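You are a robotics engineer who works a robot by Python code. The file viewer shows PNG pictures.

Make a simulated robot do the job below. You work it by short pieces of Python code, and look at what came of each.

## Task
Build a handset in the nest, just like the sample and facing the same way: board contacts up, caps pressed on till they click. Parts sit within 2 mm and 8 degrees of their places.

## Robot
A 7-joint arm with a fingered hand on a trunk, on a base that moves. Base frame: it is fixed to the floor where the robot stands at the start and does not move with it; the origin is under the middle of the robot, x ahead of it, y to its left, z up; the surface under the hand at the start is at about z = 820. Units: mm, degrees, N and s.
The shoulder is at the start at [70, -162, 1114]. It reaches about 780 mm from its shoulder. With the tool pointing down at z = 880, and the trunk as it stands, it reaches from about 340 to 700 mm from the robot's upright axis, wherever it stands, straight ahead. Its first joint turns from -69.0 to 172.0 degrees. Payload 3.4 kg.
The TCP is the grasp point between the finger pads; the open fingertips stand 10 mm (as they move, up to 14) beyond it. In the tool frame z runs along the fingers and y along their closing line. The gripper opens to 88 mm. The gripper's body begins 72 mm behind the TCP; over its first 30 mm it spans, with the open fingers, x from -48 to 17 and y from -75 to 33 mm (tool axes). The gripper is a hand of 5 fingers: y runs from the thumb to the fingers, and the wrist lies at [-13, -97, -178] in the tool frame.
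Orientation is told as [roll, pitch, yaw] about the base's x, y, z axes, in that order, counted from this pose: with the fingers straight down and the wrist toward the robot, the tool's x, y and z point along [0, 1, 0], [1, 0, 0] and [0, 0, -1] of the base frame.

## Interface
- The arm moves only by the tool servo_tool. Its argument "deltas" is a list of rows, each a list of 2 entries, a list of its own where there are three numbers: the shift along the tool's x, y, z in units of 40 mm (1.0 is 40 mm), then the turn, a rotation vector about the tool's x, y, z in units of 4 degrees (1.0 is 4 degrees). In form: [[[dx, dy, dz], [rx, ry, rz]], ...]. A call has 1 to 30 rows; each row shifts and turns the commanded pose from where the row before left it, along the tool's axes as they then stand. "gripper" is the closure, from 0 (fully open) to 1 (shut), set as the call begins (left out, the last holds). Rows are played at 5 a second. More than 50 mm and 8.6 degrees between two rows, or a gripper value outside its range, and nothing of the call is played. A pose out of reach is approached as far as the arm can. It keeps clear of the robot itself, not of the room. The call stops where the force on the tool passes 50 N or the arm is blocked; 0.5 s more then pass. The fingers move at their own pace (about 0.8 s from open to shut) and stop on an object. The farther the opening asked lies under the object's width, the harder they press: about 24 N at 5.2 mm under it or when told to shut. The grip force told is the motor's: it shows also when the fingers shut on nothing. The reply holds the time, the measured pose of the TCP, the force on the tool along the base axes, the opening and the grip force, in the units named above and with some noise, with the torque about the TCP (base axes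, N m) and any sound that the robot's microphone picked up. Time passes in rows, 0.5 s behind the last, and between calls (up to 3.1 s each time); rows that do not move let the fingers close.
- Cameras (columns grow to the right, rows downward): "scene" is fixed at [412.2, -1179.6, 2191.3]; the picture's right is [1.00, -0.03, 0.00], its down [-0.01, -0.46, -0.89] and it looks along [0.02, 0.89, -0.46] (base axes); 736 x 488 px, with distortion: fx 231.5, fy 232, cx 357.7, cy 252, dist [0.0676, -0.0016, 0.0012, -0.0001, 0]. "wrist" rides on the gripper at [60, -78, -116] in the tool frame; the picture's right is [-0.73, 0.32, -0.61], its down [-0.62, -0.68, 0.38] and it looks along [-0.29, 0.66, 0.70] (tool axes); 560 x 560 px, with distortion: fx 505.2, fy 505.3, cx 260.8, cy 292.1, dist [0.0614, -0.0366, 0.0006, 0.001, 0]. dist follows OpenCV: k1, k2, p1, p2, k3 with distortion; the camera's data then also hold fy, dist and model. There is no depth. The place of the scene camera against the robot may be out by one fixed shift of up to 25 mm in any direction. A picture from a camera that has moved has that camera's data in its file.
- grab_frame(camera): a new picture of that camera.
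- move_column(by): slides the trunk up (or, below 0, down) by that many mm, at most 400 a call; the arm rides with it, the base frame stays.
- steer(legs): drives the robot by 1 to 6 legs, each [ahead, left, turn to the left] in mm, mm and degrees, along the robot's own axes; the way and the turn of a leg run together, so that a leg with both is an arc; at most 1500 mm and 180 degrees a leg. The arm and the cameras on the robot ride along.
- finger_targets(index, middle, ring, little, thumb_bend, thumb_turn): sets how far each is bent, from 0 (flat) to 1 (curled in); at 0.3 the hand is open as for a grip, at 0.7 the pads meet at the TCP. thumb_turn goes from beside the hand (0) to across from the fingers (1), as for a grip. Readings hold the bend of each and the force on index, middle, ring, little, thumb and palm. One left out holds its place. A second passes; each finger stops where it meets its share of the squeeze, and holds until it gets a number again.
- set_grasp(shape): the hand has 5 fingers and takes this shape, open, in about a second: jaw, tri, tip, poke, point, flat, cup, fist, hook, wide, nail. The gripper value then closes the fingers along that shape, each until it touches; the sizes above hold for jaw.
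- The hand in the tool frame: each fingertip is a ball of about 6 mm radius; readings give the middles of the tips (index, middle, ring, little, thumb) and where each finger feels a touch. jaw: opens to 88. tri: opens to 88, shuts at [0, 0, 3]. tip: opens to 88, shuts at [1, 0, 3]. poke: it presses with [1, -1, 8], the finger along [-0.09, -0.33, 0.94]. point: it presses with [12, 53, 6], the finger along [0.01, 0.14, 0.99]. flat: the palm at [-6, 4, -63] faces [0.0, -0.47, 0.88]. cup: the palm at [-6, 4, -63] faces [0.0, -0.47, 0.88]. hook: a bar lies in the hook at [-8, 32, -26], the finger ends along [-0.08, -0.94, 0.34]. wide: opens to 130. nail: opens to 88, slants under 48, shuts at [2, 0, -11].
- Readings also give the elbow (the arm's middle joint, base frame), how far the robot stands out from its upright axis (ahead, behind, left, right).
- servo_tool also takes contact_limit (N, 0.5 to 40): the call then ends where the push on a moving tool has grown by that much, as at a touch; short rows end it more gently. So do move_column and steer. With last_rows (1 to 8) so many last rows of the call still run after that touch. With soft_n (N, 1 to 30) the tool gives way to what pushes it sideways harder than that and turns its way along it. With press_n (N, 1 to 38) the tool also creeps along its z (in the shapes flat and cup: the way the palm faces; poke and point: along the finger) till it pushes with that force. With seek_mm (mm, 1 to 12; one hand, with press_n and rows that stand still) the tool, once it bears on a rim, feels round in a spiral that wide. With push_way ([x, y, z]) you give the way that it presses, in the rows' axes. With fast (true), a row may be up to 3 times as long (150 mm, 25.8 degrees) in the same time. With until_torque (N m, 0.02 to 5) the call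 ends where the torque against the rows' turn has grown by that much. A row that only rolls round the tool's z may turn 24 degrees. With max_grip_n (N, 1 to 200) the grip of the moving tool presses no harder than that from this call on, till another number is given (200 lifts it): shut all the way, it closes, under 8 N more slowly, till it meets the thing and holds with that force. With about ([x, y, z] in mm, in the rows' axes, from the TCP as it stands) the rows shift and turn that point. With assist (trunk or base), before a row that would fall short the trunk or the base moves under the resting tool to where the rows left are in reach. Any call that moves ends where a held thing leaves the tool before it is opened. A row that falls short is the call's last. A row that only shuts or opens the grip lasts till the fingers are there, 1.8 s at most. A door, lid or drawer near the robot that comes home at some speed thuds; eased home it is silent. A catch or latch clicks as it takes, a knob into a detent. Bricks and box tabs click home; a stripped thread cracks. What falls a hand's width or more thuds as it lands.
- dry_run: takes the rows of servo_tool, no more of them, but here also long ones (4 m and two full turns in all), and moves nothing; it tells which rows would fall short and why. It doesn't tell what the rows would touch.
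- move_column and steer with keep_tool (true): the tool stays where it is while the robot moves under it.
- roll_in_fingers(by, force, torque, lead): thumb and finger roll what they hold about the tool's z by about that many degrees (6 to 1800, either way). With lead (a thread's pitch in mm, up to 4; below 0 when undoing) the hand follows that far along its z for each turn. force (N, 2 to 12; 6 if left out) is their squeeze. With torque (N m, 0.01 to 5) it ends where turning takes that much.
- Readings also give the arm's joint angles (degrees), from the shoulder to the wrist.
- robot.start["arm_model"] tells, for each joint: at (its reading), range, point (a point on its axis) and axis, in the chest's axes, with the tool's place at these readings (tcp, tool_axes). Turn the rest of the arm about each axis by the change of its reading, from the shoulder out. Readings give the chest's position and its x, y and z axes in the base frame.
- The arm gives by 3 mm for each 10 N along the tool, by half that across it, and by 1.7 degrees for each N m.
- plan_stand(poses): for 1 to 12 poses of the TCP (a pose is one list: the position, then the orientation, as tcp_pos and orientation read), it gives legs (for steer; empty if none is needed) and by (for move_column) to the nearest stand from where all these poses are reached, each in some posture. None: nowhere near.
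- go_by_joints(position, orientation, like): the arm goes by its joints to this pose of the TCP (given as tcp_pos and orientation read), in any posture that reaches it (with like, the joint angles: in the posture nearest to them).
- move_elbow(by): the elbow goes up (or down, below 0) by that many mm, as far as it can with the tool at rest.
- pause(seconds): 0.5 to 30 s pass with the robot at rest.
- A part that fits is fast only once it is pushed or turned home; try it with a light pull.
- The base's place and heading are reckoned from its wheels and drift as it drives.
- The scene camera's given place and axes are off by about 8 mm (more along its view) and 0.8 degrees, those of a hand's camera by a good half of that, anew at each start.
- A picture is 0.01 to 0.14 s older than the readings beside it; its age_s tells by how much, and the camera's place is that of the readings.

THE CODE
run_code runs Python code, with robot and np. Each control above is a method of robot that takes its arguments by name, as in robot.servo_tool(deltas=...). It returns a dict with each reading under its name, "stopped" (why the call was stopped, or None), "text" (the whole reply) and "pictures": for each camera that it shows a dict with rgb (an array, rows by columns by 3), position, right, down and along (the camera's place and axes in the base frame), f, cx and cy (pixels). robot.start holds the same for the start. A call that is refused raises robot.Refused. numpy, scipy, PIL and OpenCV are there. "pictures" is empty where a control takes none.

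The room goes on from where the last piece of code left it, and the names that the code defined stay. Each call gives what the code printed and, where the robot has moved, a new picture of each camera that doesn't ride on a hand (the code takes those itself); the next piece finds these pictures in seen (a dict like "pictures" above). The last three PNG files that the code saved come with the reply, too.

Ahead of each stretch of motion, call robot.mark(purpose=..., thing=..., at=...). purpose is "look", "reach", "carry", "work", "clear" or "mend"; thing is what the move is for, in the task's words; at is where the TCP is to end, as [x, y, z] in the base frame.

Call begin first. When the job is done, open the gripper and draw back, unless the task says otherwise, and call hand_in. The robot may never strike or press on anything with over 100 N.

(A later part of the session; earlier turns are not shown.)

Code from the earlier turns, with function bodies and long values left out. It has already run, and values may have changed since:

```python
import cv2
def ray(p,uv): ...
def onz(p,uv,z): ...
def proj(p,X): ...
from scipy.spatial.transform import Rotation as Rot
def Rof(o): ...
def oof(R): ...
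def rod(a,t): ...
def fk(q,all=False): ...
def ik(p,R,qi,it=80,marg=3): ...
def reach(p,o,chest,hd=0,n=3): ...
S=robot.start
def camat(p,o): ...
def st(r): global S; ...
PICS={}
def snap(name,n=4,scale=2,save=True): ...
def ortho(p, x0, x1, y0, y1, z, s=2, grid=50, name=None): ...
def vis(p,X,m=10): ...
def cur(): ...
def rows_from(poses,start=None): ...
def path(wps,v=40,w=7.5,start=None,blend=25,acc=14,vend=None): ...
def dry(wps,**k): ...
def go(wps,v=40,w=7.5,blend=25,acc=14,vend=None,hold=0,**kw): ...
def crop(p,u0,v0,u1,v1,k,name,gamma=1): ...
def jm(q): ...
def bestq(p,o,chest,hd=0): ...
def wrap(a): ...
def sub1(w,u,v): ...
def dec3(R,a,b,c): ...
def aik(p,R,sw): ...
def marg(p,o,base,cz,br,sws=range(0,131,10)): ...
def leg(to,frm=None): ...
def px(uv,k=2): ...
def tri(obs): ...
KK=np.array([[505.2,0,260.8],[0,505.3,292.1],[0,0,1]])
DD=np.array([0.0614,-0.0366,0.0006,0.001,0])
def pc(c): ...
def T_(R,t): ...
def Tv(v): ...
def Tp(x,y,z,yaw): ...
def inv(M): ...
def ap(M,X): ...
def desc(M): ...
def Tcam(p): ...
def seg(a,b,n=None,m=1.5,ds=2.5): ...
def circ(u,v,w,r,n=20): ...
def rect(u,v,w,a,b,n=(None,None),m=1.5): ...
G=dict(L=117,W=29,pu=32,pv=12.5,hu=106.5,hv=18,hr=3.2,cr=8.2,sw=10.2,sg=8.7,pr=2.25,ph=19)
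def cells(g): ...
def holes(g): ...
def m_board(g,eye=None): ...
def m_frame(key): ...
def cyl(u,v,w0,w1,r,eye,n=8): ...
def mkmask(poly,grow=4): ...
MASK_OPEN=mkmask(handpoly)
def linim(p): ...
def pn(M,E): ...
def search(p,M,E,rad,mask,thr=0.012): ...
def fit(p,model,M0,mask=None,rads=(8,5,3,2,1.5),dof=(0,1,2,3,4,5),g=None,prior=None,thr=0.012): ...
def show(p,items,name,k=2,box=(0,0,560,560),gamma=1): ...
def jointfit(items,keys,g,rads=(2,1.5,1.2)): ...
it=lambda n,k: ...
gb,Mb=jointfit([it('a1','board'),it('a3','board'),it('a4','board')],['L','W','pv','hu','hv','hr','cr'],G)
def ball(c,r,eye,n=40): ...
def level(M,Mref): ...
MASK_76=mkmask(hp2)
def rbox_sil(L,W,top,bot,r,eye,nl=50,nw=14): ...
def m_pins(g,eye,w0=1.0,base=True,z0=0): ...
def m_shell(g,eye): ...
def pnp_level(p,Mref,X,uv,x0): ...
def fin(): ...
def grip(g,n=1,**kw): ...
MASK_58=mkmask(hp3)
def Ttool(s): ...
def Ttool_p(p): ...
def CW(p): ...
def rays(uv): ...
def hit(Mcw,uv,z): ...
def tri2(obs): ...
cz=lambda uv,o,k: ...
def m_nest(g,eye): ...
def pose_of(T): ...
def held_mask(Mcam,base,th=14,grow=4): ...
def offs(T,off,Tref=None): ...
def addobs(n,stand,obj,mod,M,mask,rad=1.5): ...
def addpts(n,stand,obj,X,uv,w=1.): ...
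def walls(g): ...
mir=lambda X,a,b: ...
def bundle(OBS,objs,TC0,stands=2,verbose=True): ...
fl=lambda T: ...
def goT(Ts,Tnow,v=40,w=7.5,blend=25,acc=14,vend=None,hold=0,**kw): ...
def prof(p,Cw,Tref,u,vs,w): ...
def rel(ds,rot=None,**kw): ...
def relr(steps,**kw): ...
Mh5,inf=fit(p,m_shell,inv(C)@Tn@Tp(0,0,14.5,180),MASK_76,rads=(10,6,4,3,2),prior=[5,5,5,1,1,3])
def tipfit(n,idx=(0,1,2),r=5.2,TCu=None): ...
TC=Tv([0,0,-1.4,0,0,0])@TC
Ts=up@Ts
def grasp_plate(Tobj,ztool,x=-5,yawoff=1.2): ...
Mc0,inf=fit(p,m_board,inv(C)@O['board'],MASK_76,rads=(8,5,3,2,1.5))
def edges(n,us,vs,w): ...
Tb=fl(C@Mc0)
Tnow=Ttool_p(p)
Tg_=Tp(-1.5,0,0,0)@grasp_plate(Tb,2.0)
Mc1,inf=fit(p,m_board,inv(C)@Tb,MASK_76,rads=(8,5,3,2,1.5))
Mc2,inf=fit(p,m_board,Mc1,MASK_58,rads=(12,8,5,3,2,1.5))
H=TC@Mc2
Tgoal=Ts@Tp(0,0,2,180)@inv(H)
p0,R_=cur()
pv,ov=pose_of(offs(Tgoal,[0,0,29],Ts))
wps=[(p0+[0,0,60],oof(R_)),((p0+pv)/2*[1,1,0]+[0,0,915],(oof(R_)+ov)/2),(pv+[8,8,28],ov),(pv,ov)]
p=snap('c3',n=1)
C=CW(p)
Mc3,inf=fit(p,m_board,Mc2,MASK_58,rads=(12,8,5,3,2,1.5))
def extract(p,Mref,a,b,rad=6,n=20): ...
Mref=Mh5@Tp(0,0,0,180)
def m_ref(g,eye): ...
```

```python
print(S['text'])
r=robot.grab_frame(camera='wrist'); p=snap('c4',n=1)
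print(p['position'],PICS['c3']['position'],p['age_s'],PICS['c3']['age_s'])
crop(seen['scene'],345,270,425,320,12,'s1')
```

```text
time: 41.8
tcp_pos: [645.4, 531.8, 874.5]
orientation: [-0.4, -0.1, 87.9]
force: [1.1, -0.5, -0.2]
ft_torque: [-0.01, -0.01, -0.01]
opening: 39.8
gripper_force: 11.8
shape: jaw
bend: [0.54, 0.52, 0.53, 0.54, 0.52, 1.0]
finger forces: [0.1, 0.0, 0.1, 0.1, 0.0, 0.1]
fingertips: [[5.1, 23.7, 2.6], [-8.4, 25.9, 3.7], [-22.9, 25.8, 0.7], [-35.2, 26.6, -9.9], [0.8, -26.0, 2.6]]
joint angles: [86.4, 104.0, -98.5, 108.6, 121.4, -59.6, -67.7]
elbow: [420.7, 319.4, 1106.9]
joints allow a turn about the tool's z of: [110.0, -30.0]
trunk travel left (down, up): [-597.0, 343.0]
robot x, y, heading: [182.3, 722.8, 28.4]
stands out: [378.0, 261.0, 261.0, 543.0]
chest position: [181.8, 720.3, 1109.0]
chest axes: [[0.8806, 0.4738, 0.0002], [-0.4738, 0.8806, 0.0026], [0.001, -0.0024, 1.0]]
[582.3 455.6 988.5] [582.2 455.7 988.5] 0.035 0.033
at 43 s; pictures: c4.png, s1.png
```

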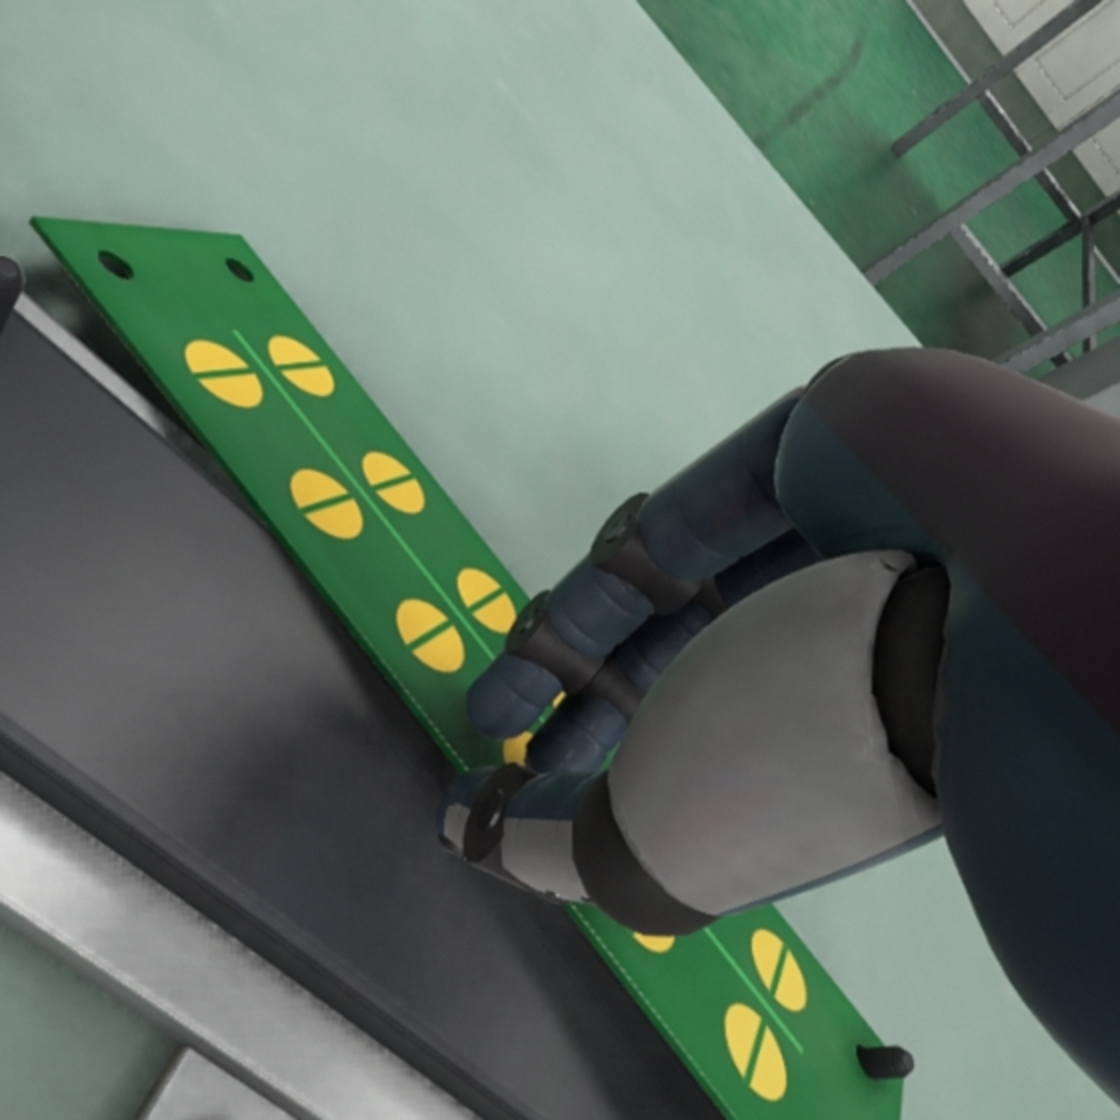

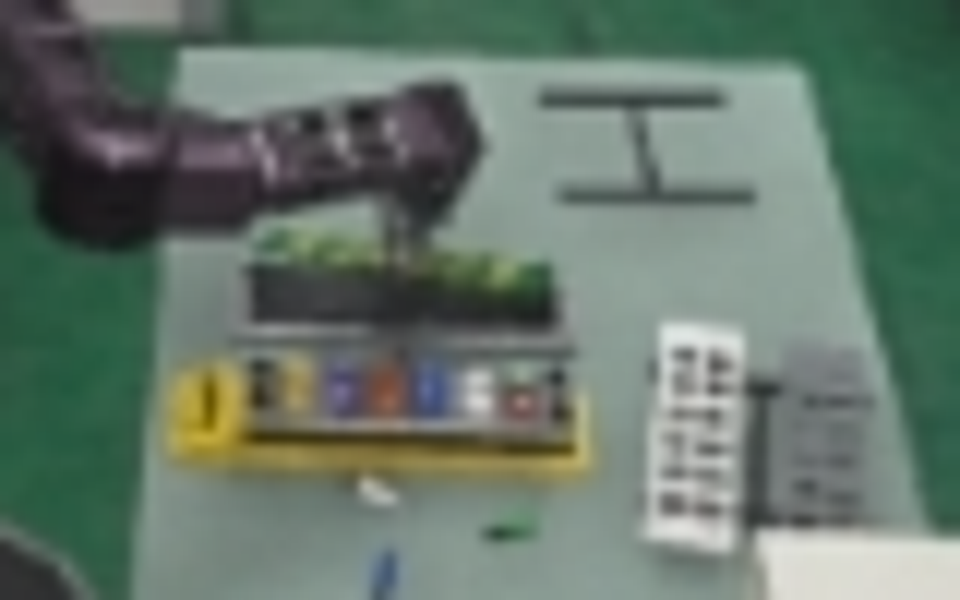

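```python
p=PICS['c4']; C=CW(p)
hp4=[[216,430],[218,385],[235,378],[230,345],[255,300],[297,255],[330,240],[400,190],[430,172],[480,175],[560,205],[560,560],[490,500],[470,420],[365,462],[330,472],[280,455]]
MASK_0=mkmask(hp4)
X=[[118,-29,0],[118,29,0],[107,-18,0],[107,18,0],[80,-12.5,0],[80,12.5,0],[48,-12.5,0],[48,12.5,0],[16,-12.5,0],[16,12.5,0],[-80,-12.5,0],[-80,12.5,0]]
X=np.array(X,float)*[1,-1,1]
uv=px([(33,217),(243,236),(115,265),(240,270),(223,373),(301,365),(326,504),(393,482),(430,636),(486,600),(756,1052),(779,969)])
ok,rv,tv=cv2.solvePnP(X,uv,KK,DD,flags=cv2.SOLVEPNP_IPPE)
M0=T_(cv2.Rodrigues(rv)[0],tv.ravel())
Mc4,inf=fit(p,m_board,M0,MASK_0,rads=(4,3,2,1.5)); print(inf['mad'],inf['inl'],inf['n'])
def m_ref(g,eye): return np.vstack([seg([-70,-42.16,-14],[10,-42.16,-14],40),seg([-12,-44,-18],[-12,-60,-18],12),seg([-70,-28.62,-12],[10,-28.62,-12],40)])
def m_ref_tips(g,eye):
    E=m_pins(g,eye,w0=13,base=False); return np.vstack([m_ref(g,eye),E[E[:,1]>0]])
Ms4,inf=fit(p,m_ref_tips,inv(C)@Ts,MASK_0,rads=(4,3,2),prior=[1,1,1,.1,.1,.2]); print('shell',desc(C@Ms4),desc(Ts),inf['mad'],inf['inl'])
Bs=inv(Ms4)@Mc4@Tp(0,0,0,180); print('board in shell frame',desc(Bs))
print('corners',ap(Bs,[[118,29,0],[118,-29,0],[-118,-29,0],[-118,29,0]]).round(1)); print('holes',ap(Bs,[[107,18,0],[107,-18,0],[-107,-18,0],[-107,18,0]]).round(1))
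for u in (-90,-60,-30,0,30,60): print(u,ap(Bs,[[u,-29,0],[u,29,0]]).round(1).tolist())
show(p,[(Mc4,m_board),(Ms4,m_ref_tips)],'c4')
```

```text
0.303 0.84 307
shell [650.59 527.54 844.18  -1.17  -0.09  -4.71] [650.8  527.44 843.82   0.     0.    -4.45] 0.079 0.98
board in shell frame [  0.42  37.66   0.86 -15.26  -6.99 -19.46]
corners [[ 121.    24.7    7.7]
 [ 100.7  -27.4   22.8]
 [-120.2   50.6   -5.9]
 [ -99.8  102.8  -21.1]]
holes [[ 106.9   18.5    9.2]
 [  94.2  -13.9   18.6]
 [-106.    56.9   -7.5]
 [ -93.4   89.2  -16.9]]
-90 [[-94.0, 41.4, -2.5], [-73.6, 93.5, -17.7]]
-60 [[-65.9, 31.4, 1.1], [-45.5, 83.6, -14.0]]
-30 [[-37.9, 21.5, 4.8], [-17.5, 73.7, -10.4]]
0 [[-9.8, 11.6, 8.4], [10.6, 63.7, -6.7]]
30 [[18.3, 1.7, 12.1], [38.7, 53.8, -3.1]]
60 [[46.4, -8.3, 15.7], [66.8, 43.9, 0.6]]
at 43 s; pictures: c4.png
```

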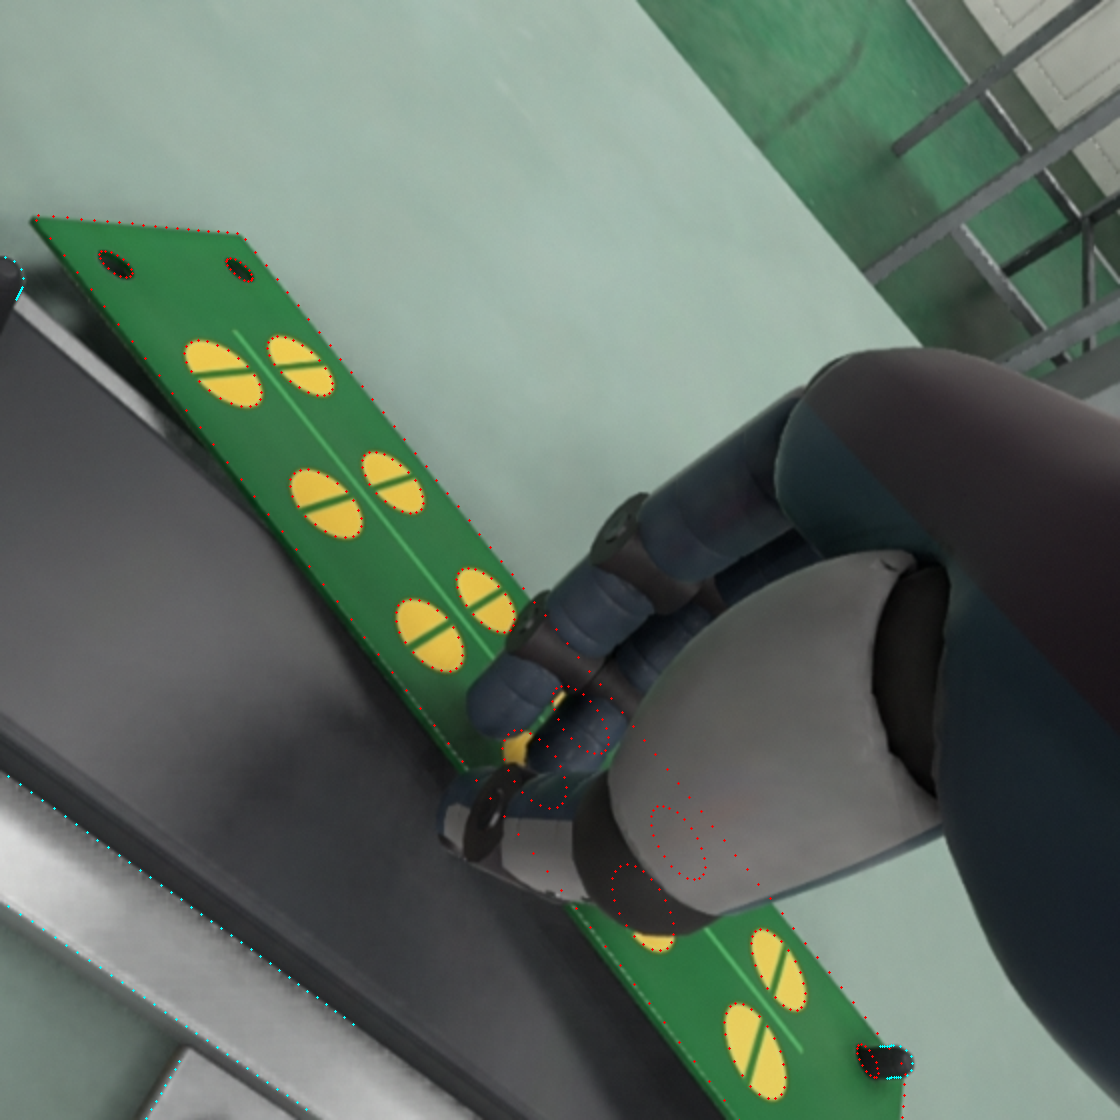

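```python
Ms4,inf=fit(p,m_ref_tips,inv(C)@Ts,MASK_0,dof=(0,1,2,5),rads=(3,2),prior=[1,1,.5,.1,.1,.2]); print('shell',desc(C@Ms4),inf['mad'],inf['inl'])
Bs=inv(Ms4)@Mc4@Tp(0,0,0,180); print('board in shell frame',desc(Bs),ap(Bs,[[107,18,-1]]))
robot.mark(purpose='mend',thing='board',at=ap(Ts@Bs,[[0,0,0]])[0].tolist())
st(robot.set_grasp(shape='tri')); fin()
p=snap('c5',n=1); C=CW(p)
Mc5,inf=fit(p,m_board,Mc4,MASK_OPEN,rads=(4,3,2,1.5)); print(inf['mad'],inf['inl'],inf['n'])
Ms5,inf=fit(p,m_ref_tips,Ms4,MASK_OPEN,dof=(0,1,2,5),rads=(3,2),prior=[1,1,.5,.1,.1,.2]); print('shell',desc(C@Ms5),inf['mad'],inf['inl'])
Bs=inv(Ms5)@Mc5@Tp(0,0,0,180); print('board in shell frame',desc(Bs),ap(Bs,[[107,18,-1]]))
show(p,[(Mc5,m_board),(Ms5,m_ref_tips)],'c5')
```

```text
shell [650.85 527.6  843.92  -0.     0.    -4.54] 0.164 0.98
board in shell frame [  0.28  37.59   0.35 -16.34  -7.46 -19.49] [[106.70165701  17.94243516   8.27432381]]
{'time': 44.0, 'stopped': None, 'tcp_pos': [645.4, 531.8, 874.7], 'orientation': [-0.4, -0.1, 87.9], 'force': [-0.2, -0.4, 0.7], 'opening': 82.5, 'gripper_force': 0.0, 'robot x, y, heading': [182.3, 722.8, 28.4], 'joint angles': [86.5, 104.0, -98.5, 108.6, 121.4, -59.6, -67.8]}
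tips [[6.7, 43.2, 4.3], [-6.7, 45.0, 5.1], [-21.4, -7.7, -44.6], [-30.4, -6.3, -48.7], [0.3, -49.3, 1.9]] ff [0.0, 0.1, 0.0, 0.0, 0.1, 0.0] tq [0.01, 0.02, -0.01]
0.225 0.92 292
shell [650.81 527.44 844.44   0.    -0.    -4.67] 0.067 0.97
board in shell frame [  0.25  37.88  -0.11 -16.28  -7.47 -19.27] [[106.74177902  18.65242905   7.84814806]]
at 44 s; pictures: scene, c5.png
```

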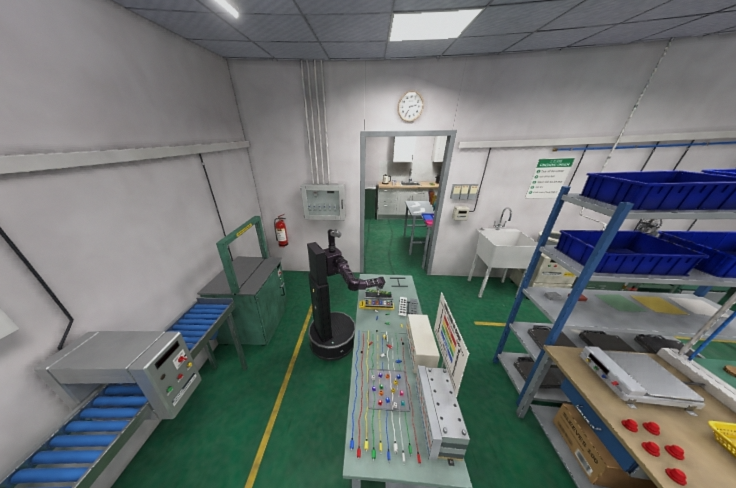

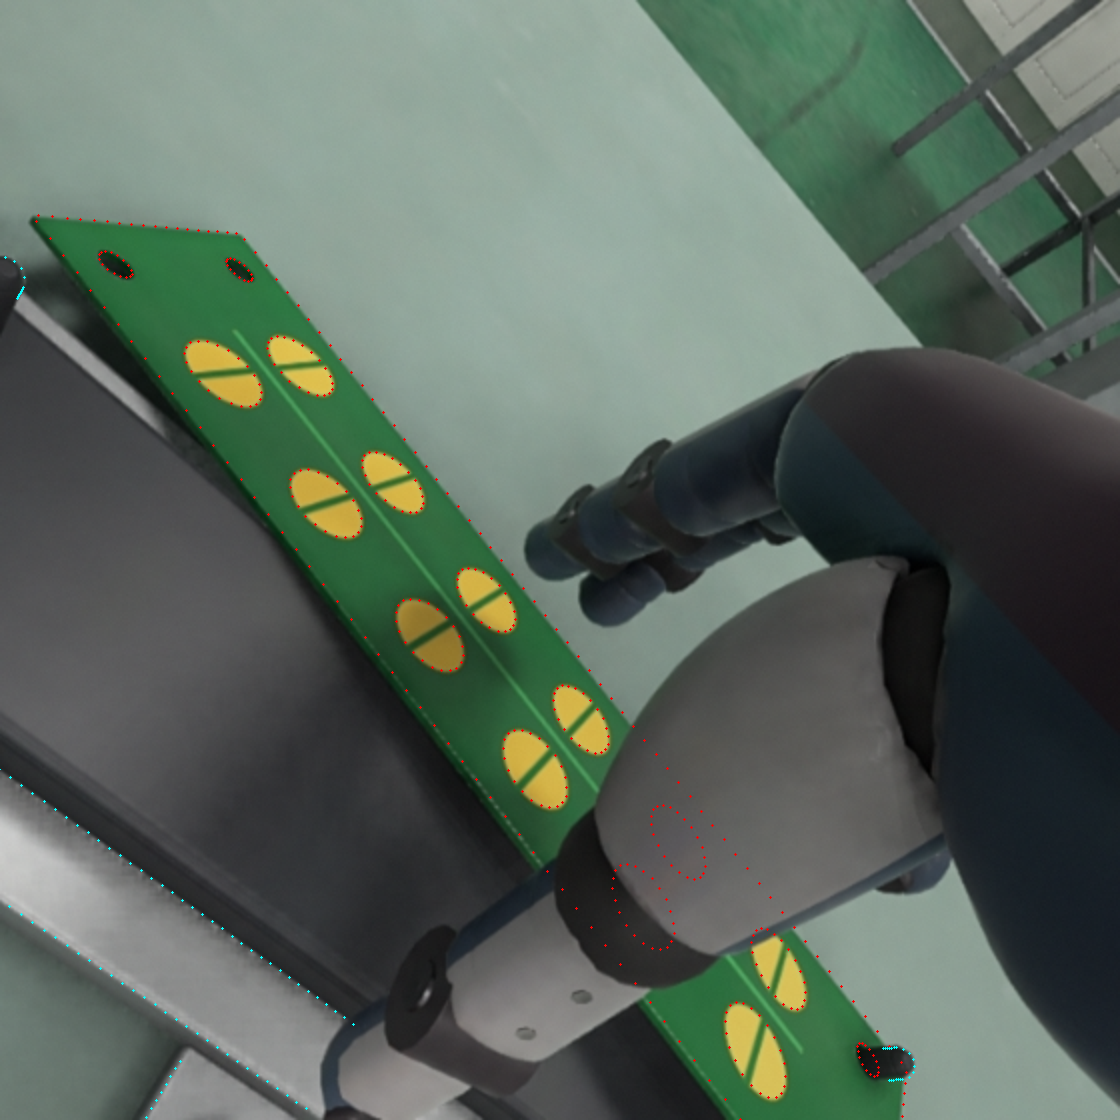

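```python
Tnow=Ts@inv(Ms5)@inv(TC)
Tbd=Ts@Bs@Tp(0,0,0,180)
Tg_=grasp_plate(Tbd,1.9,x=0,yawoff=0); print(pose_of(Tg_))
pre=Tg_@Tp(0,0,-22,0)
print(dry([pose_of(pre),pose_of(Tg_)]))
goT([pre,Tg_],Tnow,v=20,w=6,acc=8,vend=3,blend=10,gripper=0.2); fin()
p=snap('c6',n=1); C=CW(p)
Mc6,inf=fit(p,m_board,inv(C)@Tbd,MASK_76,rads=(8,5,3,2,1.5)); print('in tool',desc(TC@Mc6),inf['mad'],inf['inl'],inf['n'])
show(p,[(Mc6,m_board),(inv(C)@Ts,m_ref_tips)],'c6')
```

```text
(array([653.98665455, 565.77691854, 845.51462162]), array([-7.7820226 , 16.13728898, 64.10107368]))
(7, 'every row is in reach\nfingertips at the last pose, as now bent (base frame): [[666.0, 605.0, 830.0], [679.0, 600.0, 830.0], [670.0, 564.0, 893.0], [678.0, 562.0, 899.0], [633.0, 523.0, 858.0]]')
{'time': 46.5, 'stopped': None, 'tcp_pos': [655.3, 567.0, 847.5], 'orientation': [-7.3, 16.0, 63.9], 'force': [-0.7, 0.2, 0.3], 'opening': 70.1, 'gripper_force': 0.2, 'robot x, y, heading': [182.3, 722.8, 28.4], 'joint angles': [78.3, 96.3, -93.1, 123.8, 78.8, -55.4, -9.1]}
tips [[6.1, 40.9, 2.9], [-7.5, 41.4, 2.9], [-21.2, -6.1, -47.5], [-30.0, -6.8, -51.9], [0.1, -42.2, 2.7]] ff [0.1, 0.1, 0.0, 0.0, 0.0, 0.0] tq [-0.02, -0.03, -0.02]
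in tool [   0.19   -1.17    3.2  -179.88   -0.24    0.1 ] 0.225 0.87 242
at 46 s; pictures: scene, c6.png
```

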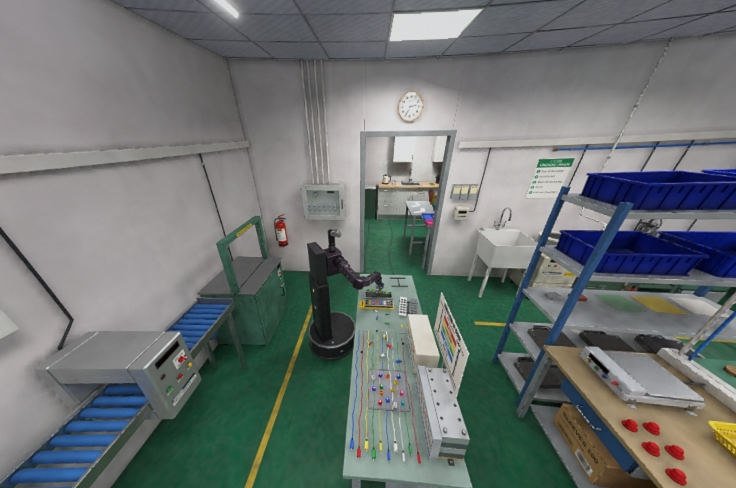

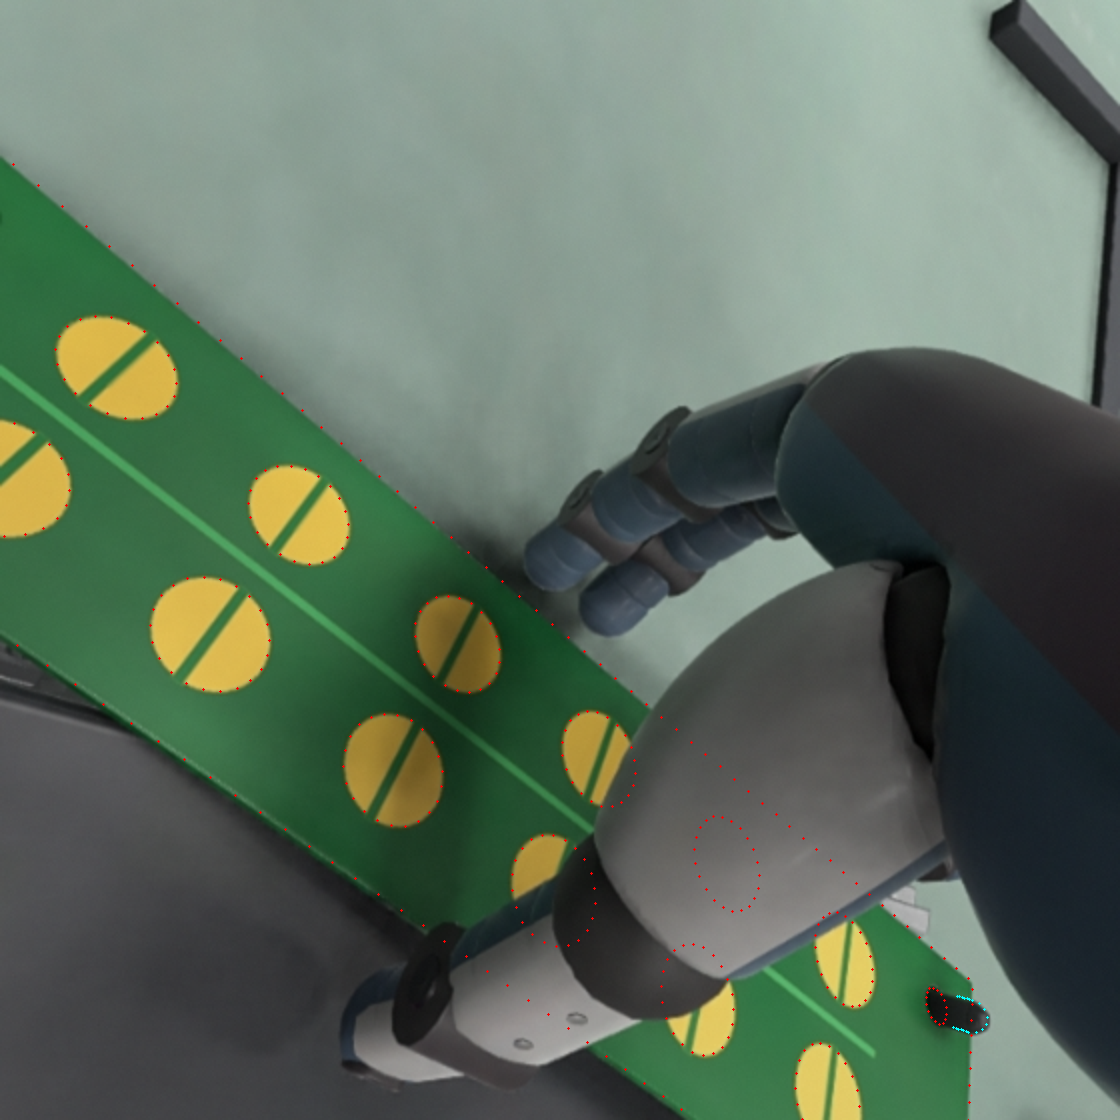

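```python
G.update(bW=28.8,bL=117.8,ch=0.2,bhr=3.5)
def m_board(g,eye=None): return np.vstack([rect(0,0,0,g['bL'],g['bW'],(60,18))]+[circ(u,v,g['ch'],g['cr'],22) for u,v in cells(g)]+[circ(u,v,0,g['bhr'],16) for u,v in holes(g)])
gb,Mbs=jointfit([(PICS['c0'],m_board,Mc0,MASK_76),(PICS['c1'],m_board,Mc1,MASK_76),(PICS['c6'],m_board,Mc6,MASK_76),(PICS['c5'],m_board,Mc5,MASK_OPEN),(PICS['a4'],m_board,Mb[2],MASK_OPEN),(PICS['a1'],m_board,Mb[0],MASK_OPEN)],['bL','bW','ch','bhr','cr'],G,rads=(3,2,1.5))
G.update({k:gb[k] for k in ['bL','bW','ch','bhr','cr']})
print(desc(TC@Mbs[1]),desc(TC@Mbs[2]))
Bs=inv(Ms5)@Mbs[3]@Tp(0,0,0,180); print(desc(Bs),ap(Bs,[[107,18,-1]]))
def unhook(Bs,zend=29):
    "board poses in the shell frame: hole rises along its pin while the board levels, then it swings over the pins"
    e=desc(Bs)[3:]; h0=ap(Bs,[[107,18,-1]])[0]; out=[]
    for fr,fp,fy,z in [(.97,.72,1,h0[2]+.8),(.85,.40,1,h0[2]+2.6),(.6,.12,1,h0[2]+6),(.3,0,1,h0[2]+11),(.08,0,1,h0[2]+16),(0,0,.95,27.5),(0,0,.72,zend-1),(0,0,.42,zend-1),(0,0,.15,zend-1),(0,0,0,zend-1)]:
        R=Rot.from_euler('xyz',e*[fr,fp,fy],degrees=True).as_matrix(); hh=np.array([h0[0],h0[1],z]) if fy==1 else np.array([107,18,z])
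        out.append(T_(R,hh-R@[107,18,-1]))
    return out
for B_ in [Bs]+unhook(Bs):
    print(desc(B_),'right pin tip in board frame',ap(inv(B_),[[107,-18,19]]).round(1),'near holes z',ap(B_,[[-107,18,-2],[-107,-18,-2]])[:,2].round(1))
```

```text
{'bL': np.float64(118.0), 'bW': np.float64(28.81), 'ch': np.float64(0.44), 'bhr': np.float64(3.54), 'cr': np.float64(8.14)} mad 0.089
[838.1, 743.49, 825.1, -0.45, -0.08, 88.19]
[838.1, 743.55, 826.83, -0.53, -0.06, 88.11]
[658.89, 568.55, 837.6, 15.52, 7.21, 156.01]
[656.35, 571.92, 839.75, 15.86, 7.12, 156.04]
[838.05, 743.55, 826.77, -0.43, -0.03, 88.14]
[839.9, 742.04, 828.14, -0.49, -0.13, 87.92]
[ -4.77   0.75   2.47 179.73   0.04   1.47] [  0.18  -1.13   3.56 179.71  -0.34   0.14]
[  0.22  37.68  -0.35 -16.12  -7.36 -19.34] [[106.70808124  18.3390428    7.44817842]]
[  0.22  37.68  -0.35 -16.12  -7.36 -19.34] right pin tip in board frame [[120.7 -17.6  -1. ]] near holes z [-20.9 -11. ]
[  0.02  37.7    4.16 -15.64  -5.3  -19.34] right pin tip in board frame [[120.3 -17.5  -1. ]] near holes z [-12.5  -2.8]
[ -0.09  37.54   9.78 -13.7   -2.94 -19.34] right pin tip in board frame [[119.8 -17.2  -1. ]] near holes z [-1.9  6.6]
[ -0.12  37.21  15.81  -9.67  -0.88 -19.34] right pin tip in board frame [[119.4 -16.6  -1.5]] near holes z [ 9.2 15.2]
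[ -0.17  36.93  20.96  -4.84   0.   -19.34] right pin tip in board frame [[119.3 -16.1  -3.3]] near holes z [17.5 20.5]
[ -0.21  36.82  24.85  -1.29   0.   -19.34] right pin tip in board frame [[119.3 -16.1  -6.2]] near holes z [22.4 23.3]
[ -0.22  34.64  28.5    0.     0.   -18.37] right pin tip in board frame [[118.3 -16.2  -9.5]] near holes z [26.5 26.5]
[ -1.19  26.28  29.     0.     0.   -13.92] right pin tip in board frame [[115.7 -16.9 -10. ]] near holes z [27. 27.]
[-1.47 15.3  29.    0.    0.   -8.12] right pin tip in board frame [[112.1 -17.6 -10. ]] near holes z [27. 27.]
[-0.77  5.44 29.    0.    0.   -2.9 ] right pin tip in board frame [[108.8 -18.  -10. ]] near holes z [27. 27.]
[ 0.  0. 29.  0.  0.  0.] right pin tip in board frame [[107. -18. -10.]] near holes z [27. 27.]
at 46 s; pictures: none, as the robot has not moved
```

```python
Mc6=Mbs[2]
def relT(ds,**kw):
    "tool-axis steps (mm)"
    return st(robot.servo_tool(deltas=[[(np.array(d,float)/40).tolist(),[0,0,0]] for d in ds],**kw))
relT([[0,-.3,2.0]])
p=snap('c7',n=1,save=False); M,inf=fit(p,m_board,Mc6,MASK_76,rads=(8,5,3,2,1.5)); print('in tool',desc(TC@M),inf['mad'],inf['inl'],inf['n'])
zt=desc(TC@M)[2]
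if 0.9<zt<2.2:
    grip(1.0,max_grip_n=6)
    p=snap('c8',n=1); Mc8,inf=fit(p,m_board,M,MASK_58,rads=(12,8,5,3,2,1.5)); print('in tool',desc(TC@Mc8),inf['mad'],inf['inl'],inf['n']); print(S.get('touch'))
    print(desc(inv(Ts)@CW(p)@Mc8@Tp(0,0,0,180)))
```

```text
{'time': 46.9, 'stopped': None, 'tcp_pos': [653.6, 564.1, 846.2], 'orientation': [-7.3, 16.0, 63.9], 'force': [-0.6, 0.0, 0.6], 'opening': 68.9, 'gripper_force': 0.0, 'robot x, y, heading': [182.3, 722.8, 28.4], 'joint angles': [78.2, 96.5, -93.2, 123.8, 78.7, -55.3, -9.2]}
in tool [  0.13  -0.34   3.03 179.71  -0.32   0.12] 0.109 0.98 239
at 47 s; pictures: scene
```

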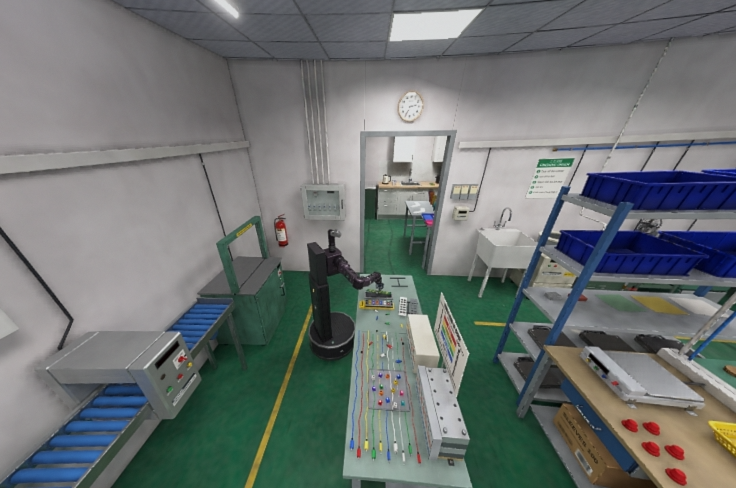

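```python
p=snap('c7',n=1,save=False); M,inf=fit(p,m_board,Mc6,MASK_76,rads=(8,5,3,2,1.5)); print('in tool',desc(TC@M),inf['mad'],inf['inl'],inf['n'],p['age_s']); print(S['text'])
```

```text
in tool [  0.13  -0.34   3.03 179.72  -0.31   0.12] 0.112 0.98 239 0.037
time: 46.9
tcp_pos: [653.6, 564.1, 846.2]
orientation: [-7.3, 16.0, 63.9]
force: [-0.6, 0.0, 0.6]
ft_torque: [-0.03, 0.02, 0.01]
opening: 68.9
gripper_force: 0.0
shape: tri
bend: [0.39, 0.38, 0.95, 0.96, 0.38, 0.98]
finger forces: [0.1, 0.0, 0.1, 0.0, 0.1, 0.0]
fingertips: [[6.1, 40.9, 2.9], [-7.5, 41.4, 2.9], [-21.2, -6.1, -47.5], [-30.0, -6.8, -51.9], [0.1, -42.2, 2.7]]
joint angles: [78.2, 96.5, -93.2, 123.8, 78.7, -55.3, -9.2]
elbow: [461.4, 339.7, 1111.7]
joints allow a turn about the tool's z of: [50.0, -60.0]
trunk travel left (down, up): [-595.0, 345.0]
robot x, y, heading: [182.3, 722.8, 28.4]
stands out: [404.0, 261.0, 261.0, 536.0]
chest position: [181.8, 720.6, 1109.0]
chest axes: [[0.8806, 0.4739, 0.0001], [-0.4739, 0.8806, 0.0024], [0.001, -0.0021, 1.0]]
at 47 s; pictures: none, as the robot has not moved
```

```python
relT([[0,0,1.5]])
p=snap('c7',n=1,save=False); M,inf=fit(p,m_board,M,MASK_76,rads=(8,5,3,2,1.5)); print('in tool',desc(TC@M),inf['mad'],inf['inl'],inf['n'])
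zt=desc(TC@M)[2]
if 0.7<zt<2.1:
    grip(1.0,max_grip_n=6)
    p=snap('c8',n=1); Mc8,inf=fit(p,m_board,M,MASK_58,rads=(12,8,5,3,2,1.5)); print('in tool',desc(TC@Mc8),inf['mad'],inf['inl'],inf['n']); print(S.get('touch'))
    print(desc(inv(Ts)@CW(p)@Mc8@Tp(0,0,0,180)))
```

```text
{'time': 47.5, 'stopped': None, 'tcp_pos': [655.8, 565.2, 844.2], 'orientation': [-7.3, 16.0, 63.9], 'force': [-0.4, -0.3, -0.3], 'opening': 68.9, 'gripper_force': 0.0, 'robot x, y, heading': [182.3, 722.8, 28.4], 'joint angles': [77.9, 96.3, -93.5, 123.6, 78.4, -54.8, -9.1]}
in tool [ -0.14  -1.28   0.25 179.72  -0.33   0.14] 0.121 0.97 240
at 47 s; pictures: scene
```

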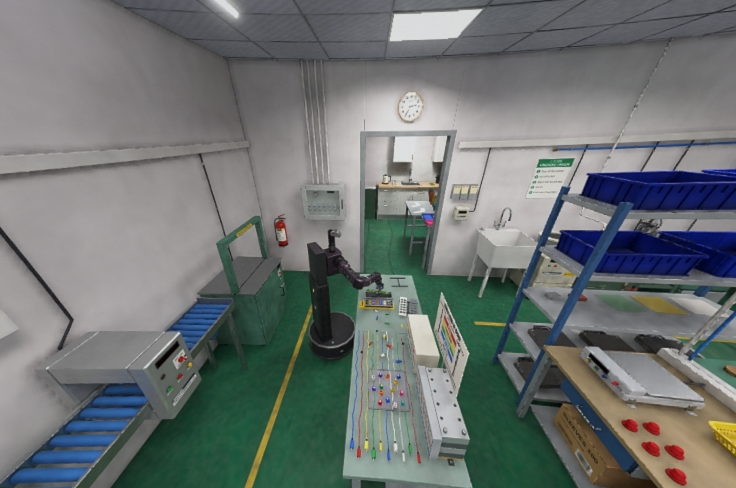

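```python
relT([[0,0,-1.2]])
p=snap('c7',n=1,save=False); M,inf=fit(p,m_board,M,MASK_76,rads=(8,5,3,2,1.5)); print('in tool',desc(TC@M),inf['mad'],inf['inl'],inf['n'])
zt=desc(TC@M)[2]
if 0.6<zt<2.1:
    grip(1.0,max_grip_n=6)
    p=snap('c8',n=1); Mc8,inf=fit(p,m_board,M,MASK_58,rads=(12,8,5,3,2,1.5)); print('in tool',desc(TC@Mc8),inf['mad'],inf['inl'],inf['n']); print(S.get('touch'))
    print(desc(inv(Ts)@CW(p)@Mc8@Tp(0,0,0,180)))
```

```text
{'time': 48.1, 'stopped': None, 'tcp_pos': [654.0, 565.8, 845.2], 'orientation': [-7.3, 16.0, 63.9], 'force': [1.1, 0.0, 0.9], 'opening': 68.9, 'gripper_force': 0.2, 'robot x, y, heading': [182.3, 722.8, 28.4], 'joint angles': [78.0, 96.3, -93.3, 123.8, 78.5, -55.0, -9.0]}
in tool [ -0.3   -1.03   1.49 179.69  -0.33   0.13] 0.121 0.98 242
{'time': 49.7, 'stopped': None, 'tcp_pos': [654.1, 565.9, 845.2], 'orientation': [-7.3, 16.0, 63.9], 'force': [0.1, -0.4, 1.1], 'opening': 53.6, 'gripper_force': 6.6, 'robot x, y, heading': [182.3, 722.8, 28.4], 'joint angles': [78.0, 96.3, -93.3, 123.8, 78.4, -55.0, -9.0]}
tips [[7.6, 32.1, 2.6], [-7.3, 32.7, 3.7], [-20.7, -5.9, -50.0], [-29.9, -7.6, -54.5], [-0.7, -35.0, 2.6]] ff [3.4, 2.8, 0.1, 0.0, 5.9, 0.0] tq [-0.04, 0.01, 0.02]
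in tool [  -0.3    -1.71    1.53 -179.98   -0.38   -0.17] 0.118 0.97 229
[[6.0, 28.1, 2.6], [-6.3, 28.3, 2.6], None, None, [0.8, -30.2, 2.7]]
[  0.03  37.03   0.03 -16.21  -7.35 -19.34]
at 50 s; pictures: scene, c8.png
```

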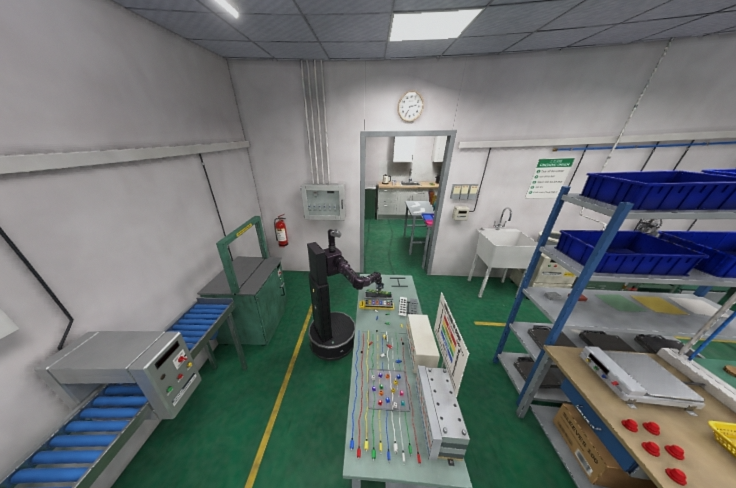

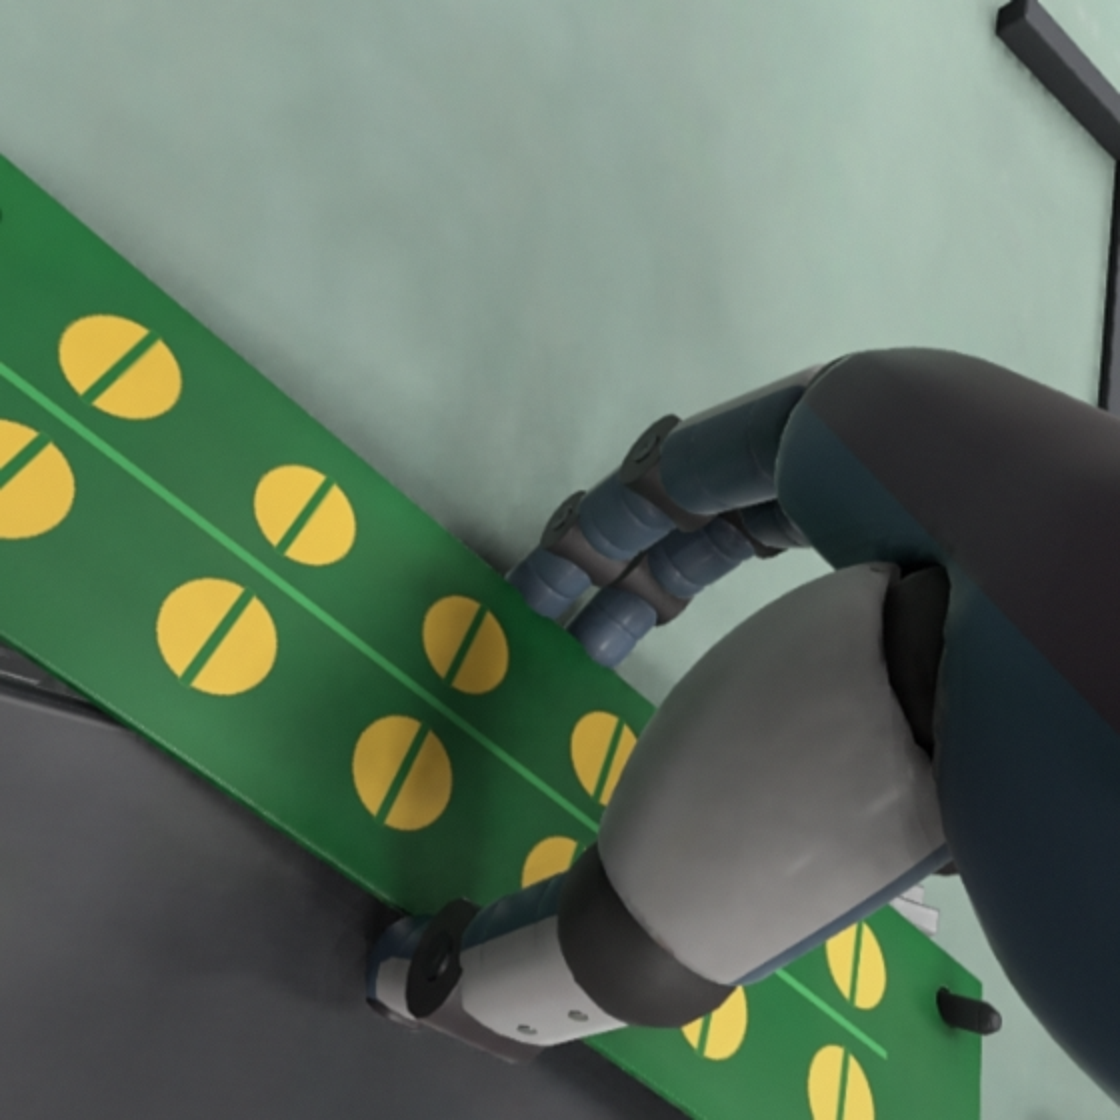

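```python
H=TC@Mc8; RZ=Tp(0,0,0,180)
Bs=inv(Ts)@CW(p)@Mc8@RZ
seq=[Ts@B_@RZ@inv(H) for B_ in [Bs]+unhook(Bs)]
rows=rows_from([(T[:3,3],T[:3,:3]) for T in seq[1:7]],(seq[0][:3,3],seq[0][:3,:3]))
st(robot.servo_tool(deltas=rows)); fin()
p=snap('c9',n=1); Mc9,inf=fit(p,m_board,Mc8,MASK_58,rads=(12,8,5,3,2,1.5)); print('in tool',desc(TC@Mc9),inf['mad'],inf['inl'],inf['n']); print(S.get('touch'))
print(desc(inv(Ts)@CW(p)@Mc9@RZ))
```

```text
{'time': 51.4, 'stopped': None, 'tcp_pos': [654.3, 562.8, 875.6], 'orientation': [0.3, 0.0, 67.1], 'force': [-0.3, 0.1, -0.4], 'opening': 53.7, 'gripper_force': 6.1, 'robot x, y, heading': [182.3, 722.8, 28.4], 'joint angles': [80.7, 104.6, -94.3, 118.4, 106.4, -44.9, -35.0]}
tips [[7.6, 32.1, 2.6], [-7.3, 32.7, 3.7], [-21.0, -4.5, -55.1], [-31.1, -5.0, -58.9], [1.0, -34.6, 3.2]] ff [3.4, 2.6, 0.1, 0.1, 5.9, 0.0] tq [0.02, 0.0, -0.02]
in tool [  -0.18   -1.76    1.97 -179.69    0.22    0.15] 0.11 0.97 236
[[7.2, 27.5, 3.2], [-7.3, 28.2, 3.1], None, None, [0.7, -30.3, 3.0]]
[ -0.52  33.47  29.45  -0.42   0.54 -18.62]
at 51 s; pictures: scene, c9.png
```

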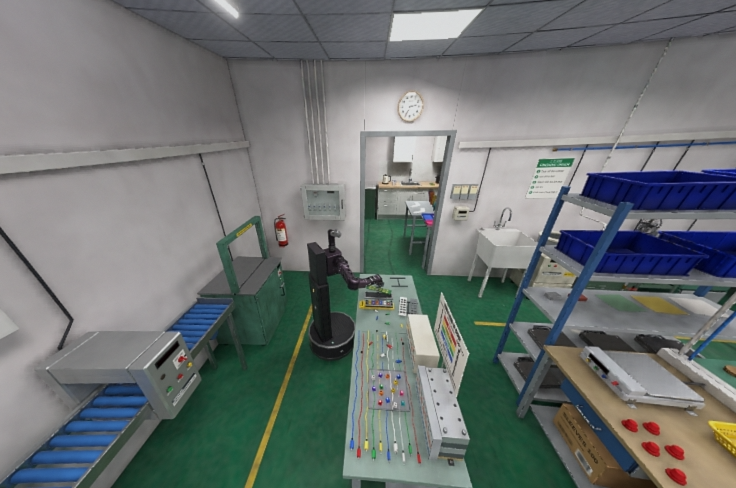

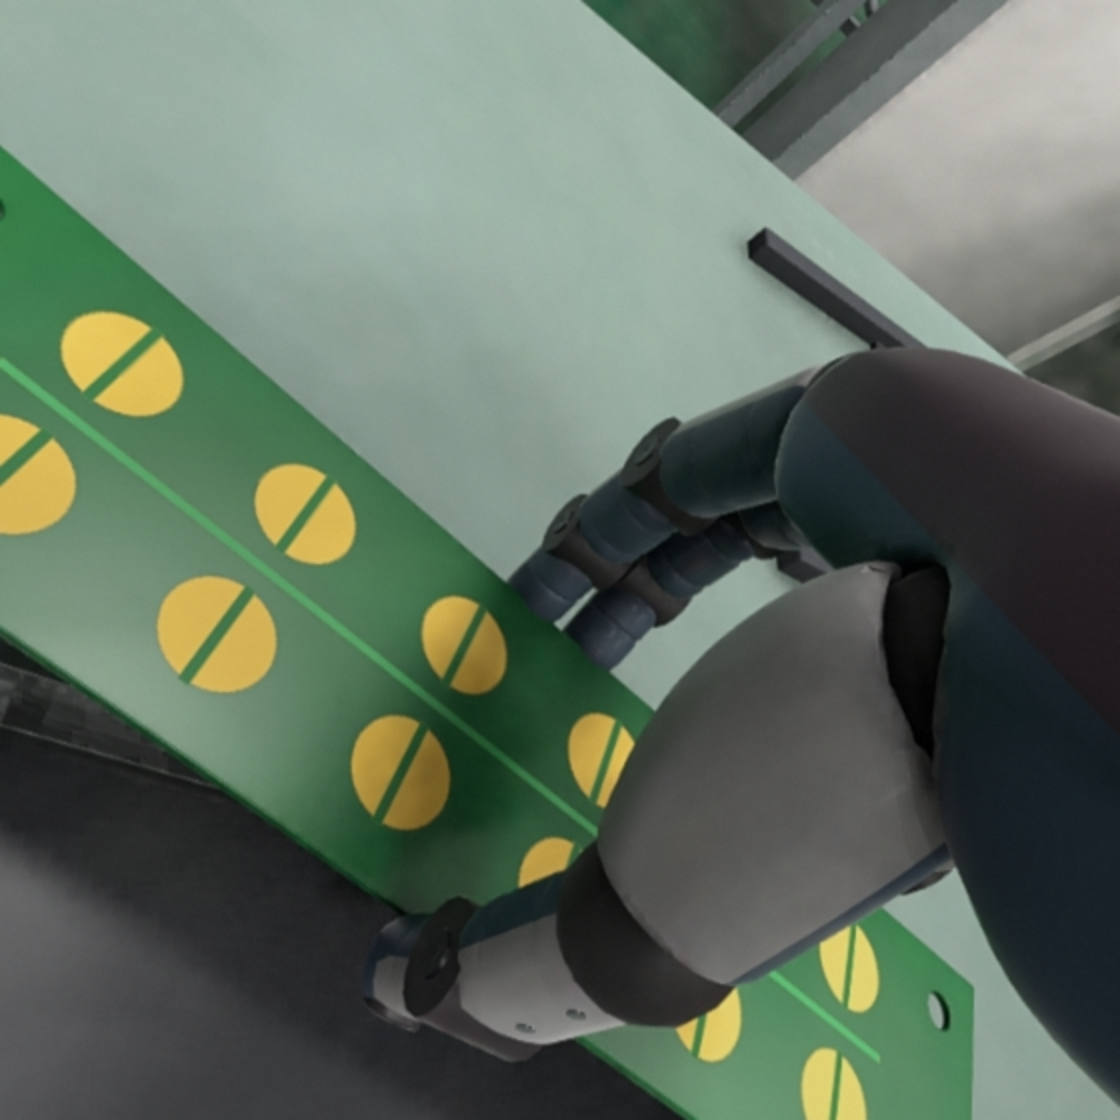

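```python
H=TC@Mc9; Tnow=Ttool_p(p)
goT([Ts@Tp(0,6,29,-3)@RZ@inv(H),Ts@Tp(0,0,27,0)@RZ@inv(H)],Tnow,v=15,w=6,acc=8,vend=3,blend=5); fin()
def check(name,mod,Mprev,th=2,mask=None,ref=None,sv=True):
    p=snap(name,n=1,save=False); C=CW(p); mask=MASK_58 if mask is None else mask
    Mh,inf=fit(p,mod,Mprev,mask,rads=(8,5,3,2,1.5)); print('in tool',desc(TC@Mh),inf['mad'],inf['inl'],inf['n'])
    hm=held_mask(Mh,mask,th,3)
    Mr,inf=fit(p,ref or m_ref,inv(C)@Ts,hm,dof=(0,1,5),rads=(6,4,3,2),prior=[2,2,.5,.1,.1,.15],thr=.004); print('ref',desc(C@Mr),inf['mad'],inf['inl'],inf['n'])
    D=inv(Mr)@Mh@RZ; print('held in shell frame',desc(D),'by readings',desc(inv(Ts)@C@Mh@RZ))
    if sv: show(p,[(Mh,mod),(Mr,ref or m_ref)],name)
    return Mh,Mr,D
Mh,Mr,D=check('c10',m_board,Mc9)
```

```text
{'time': 52.9, 'stopped': None, 'tcp_pos': [650.6, 528.9, 872.3], 'orientation': [-0.4, -0.2, 85.9], 'force': [0.2, 0.1, 0.1], 'opening': 53.7, 'gripper_force': 6.2, 'robot x, y, heading': [182.3, 722.8, 28.4], 'joint angles': [83.1, 103.9, -96.3, 107.9, 122.1, -57.8, -67.3]}
tips [[7.6, 32.1, 2.6], [-7.3, 32.7, 3.7], [-21.0, -4.5, -55.1], [-31.1, -5.0, -58.9], [1.0, -34.6, 3.2]] ff [3.4, 2.5, 0.0, 0.0, 6.0, 0.0] tq [-0.01, 0.02, 0.0]
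in tool [  -0.18   -1.77    2.   -179.66   -0.11    0.14] 0.096 0.96 233
ref [650.35 527.55 843.82   0.     0.    -3.44] 0.448 0.63 60
held in shell frame [ 0.52 -0.34 26.3  -0.17 -0.47 -0.85] by readings [ 0.07 -0.26 26.3  -0.17 -0.47  0.17]
at 53 s; pictures: scene, c10.png
```

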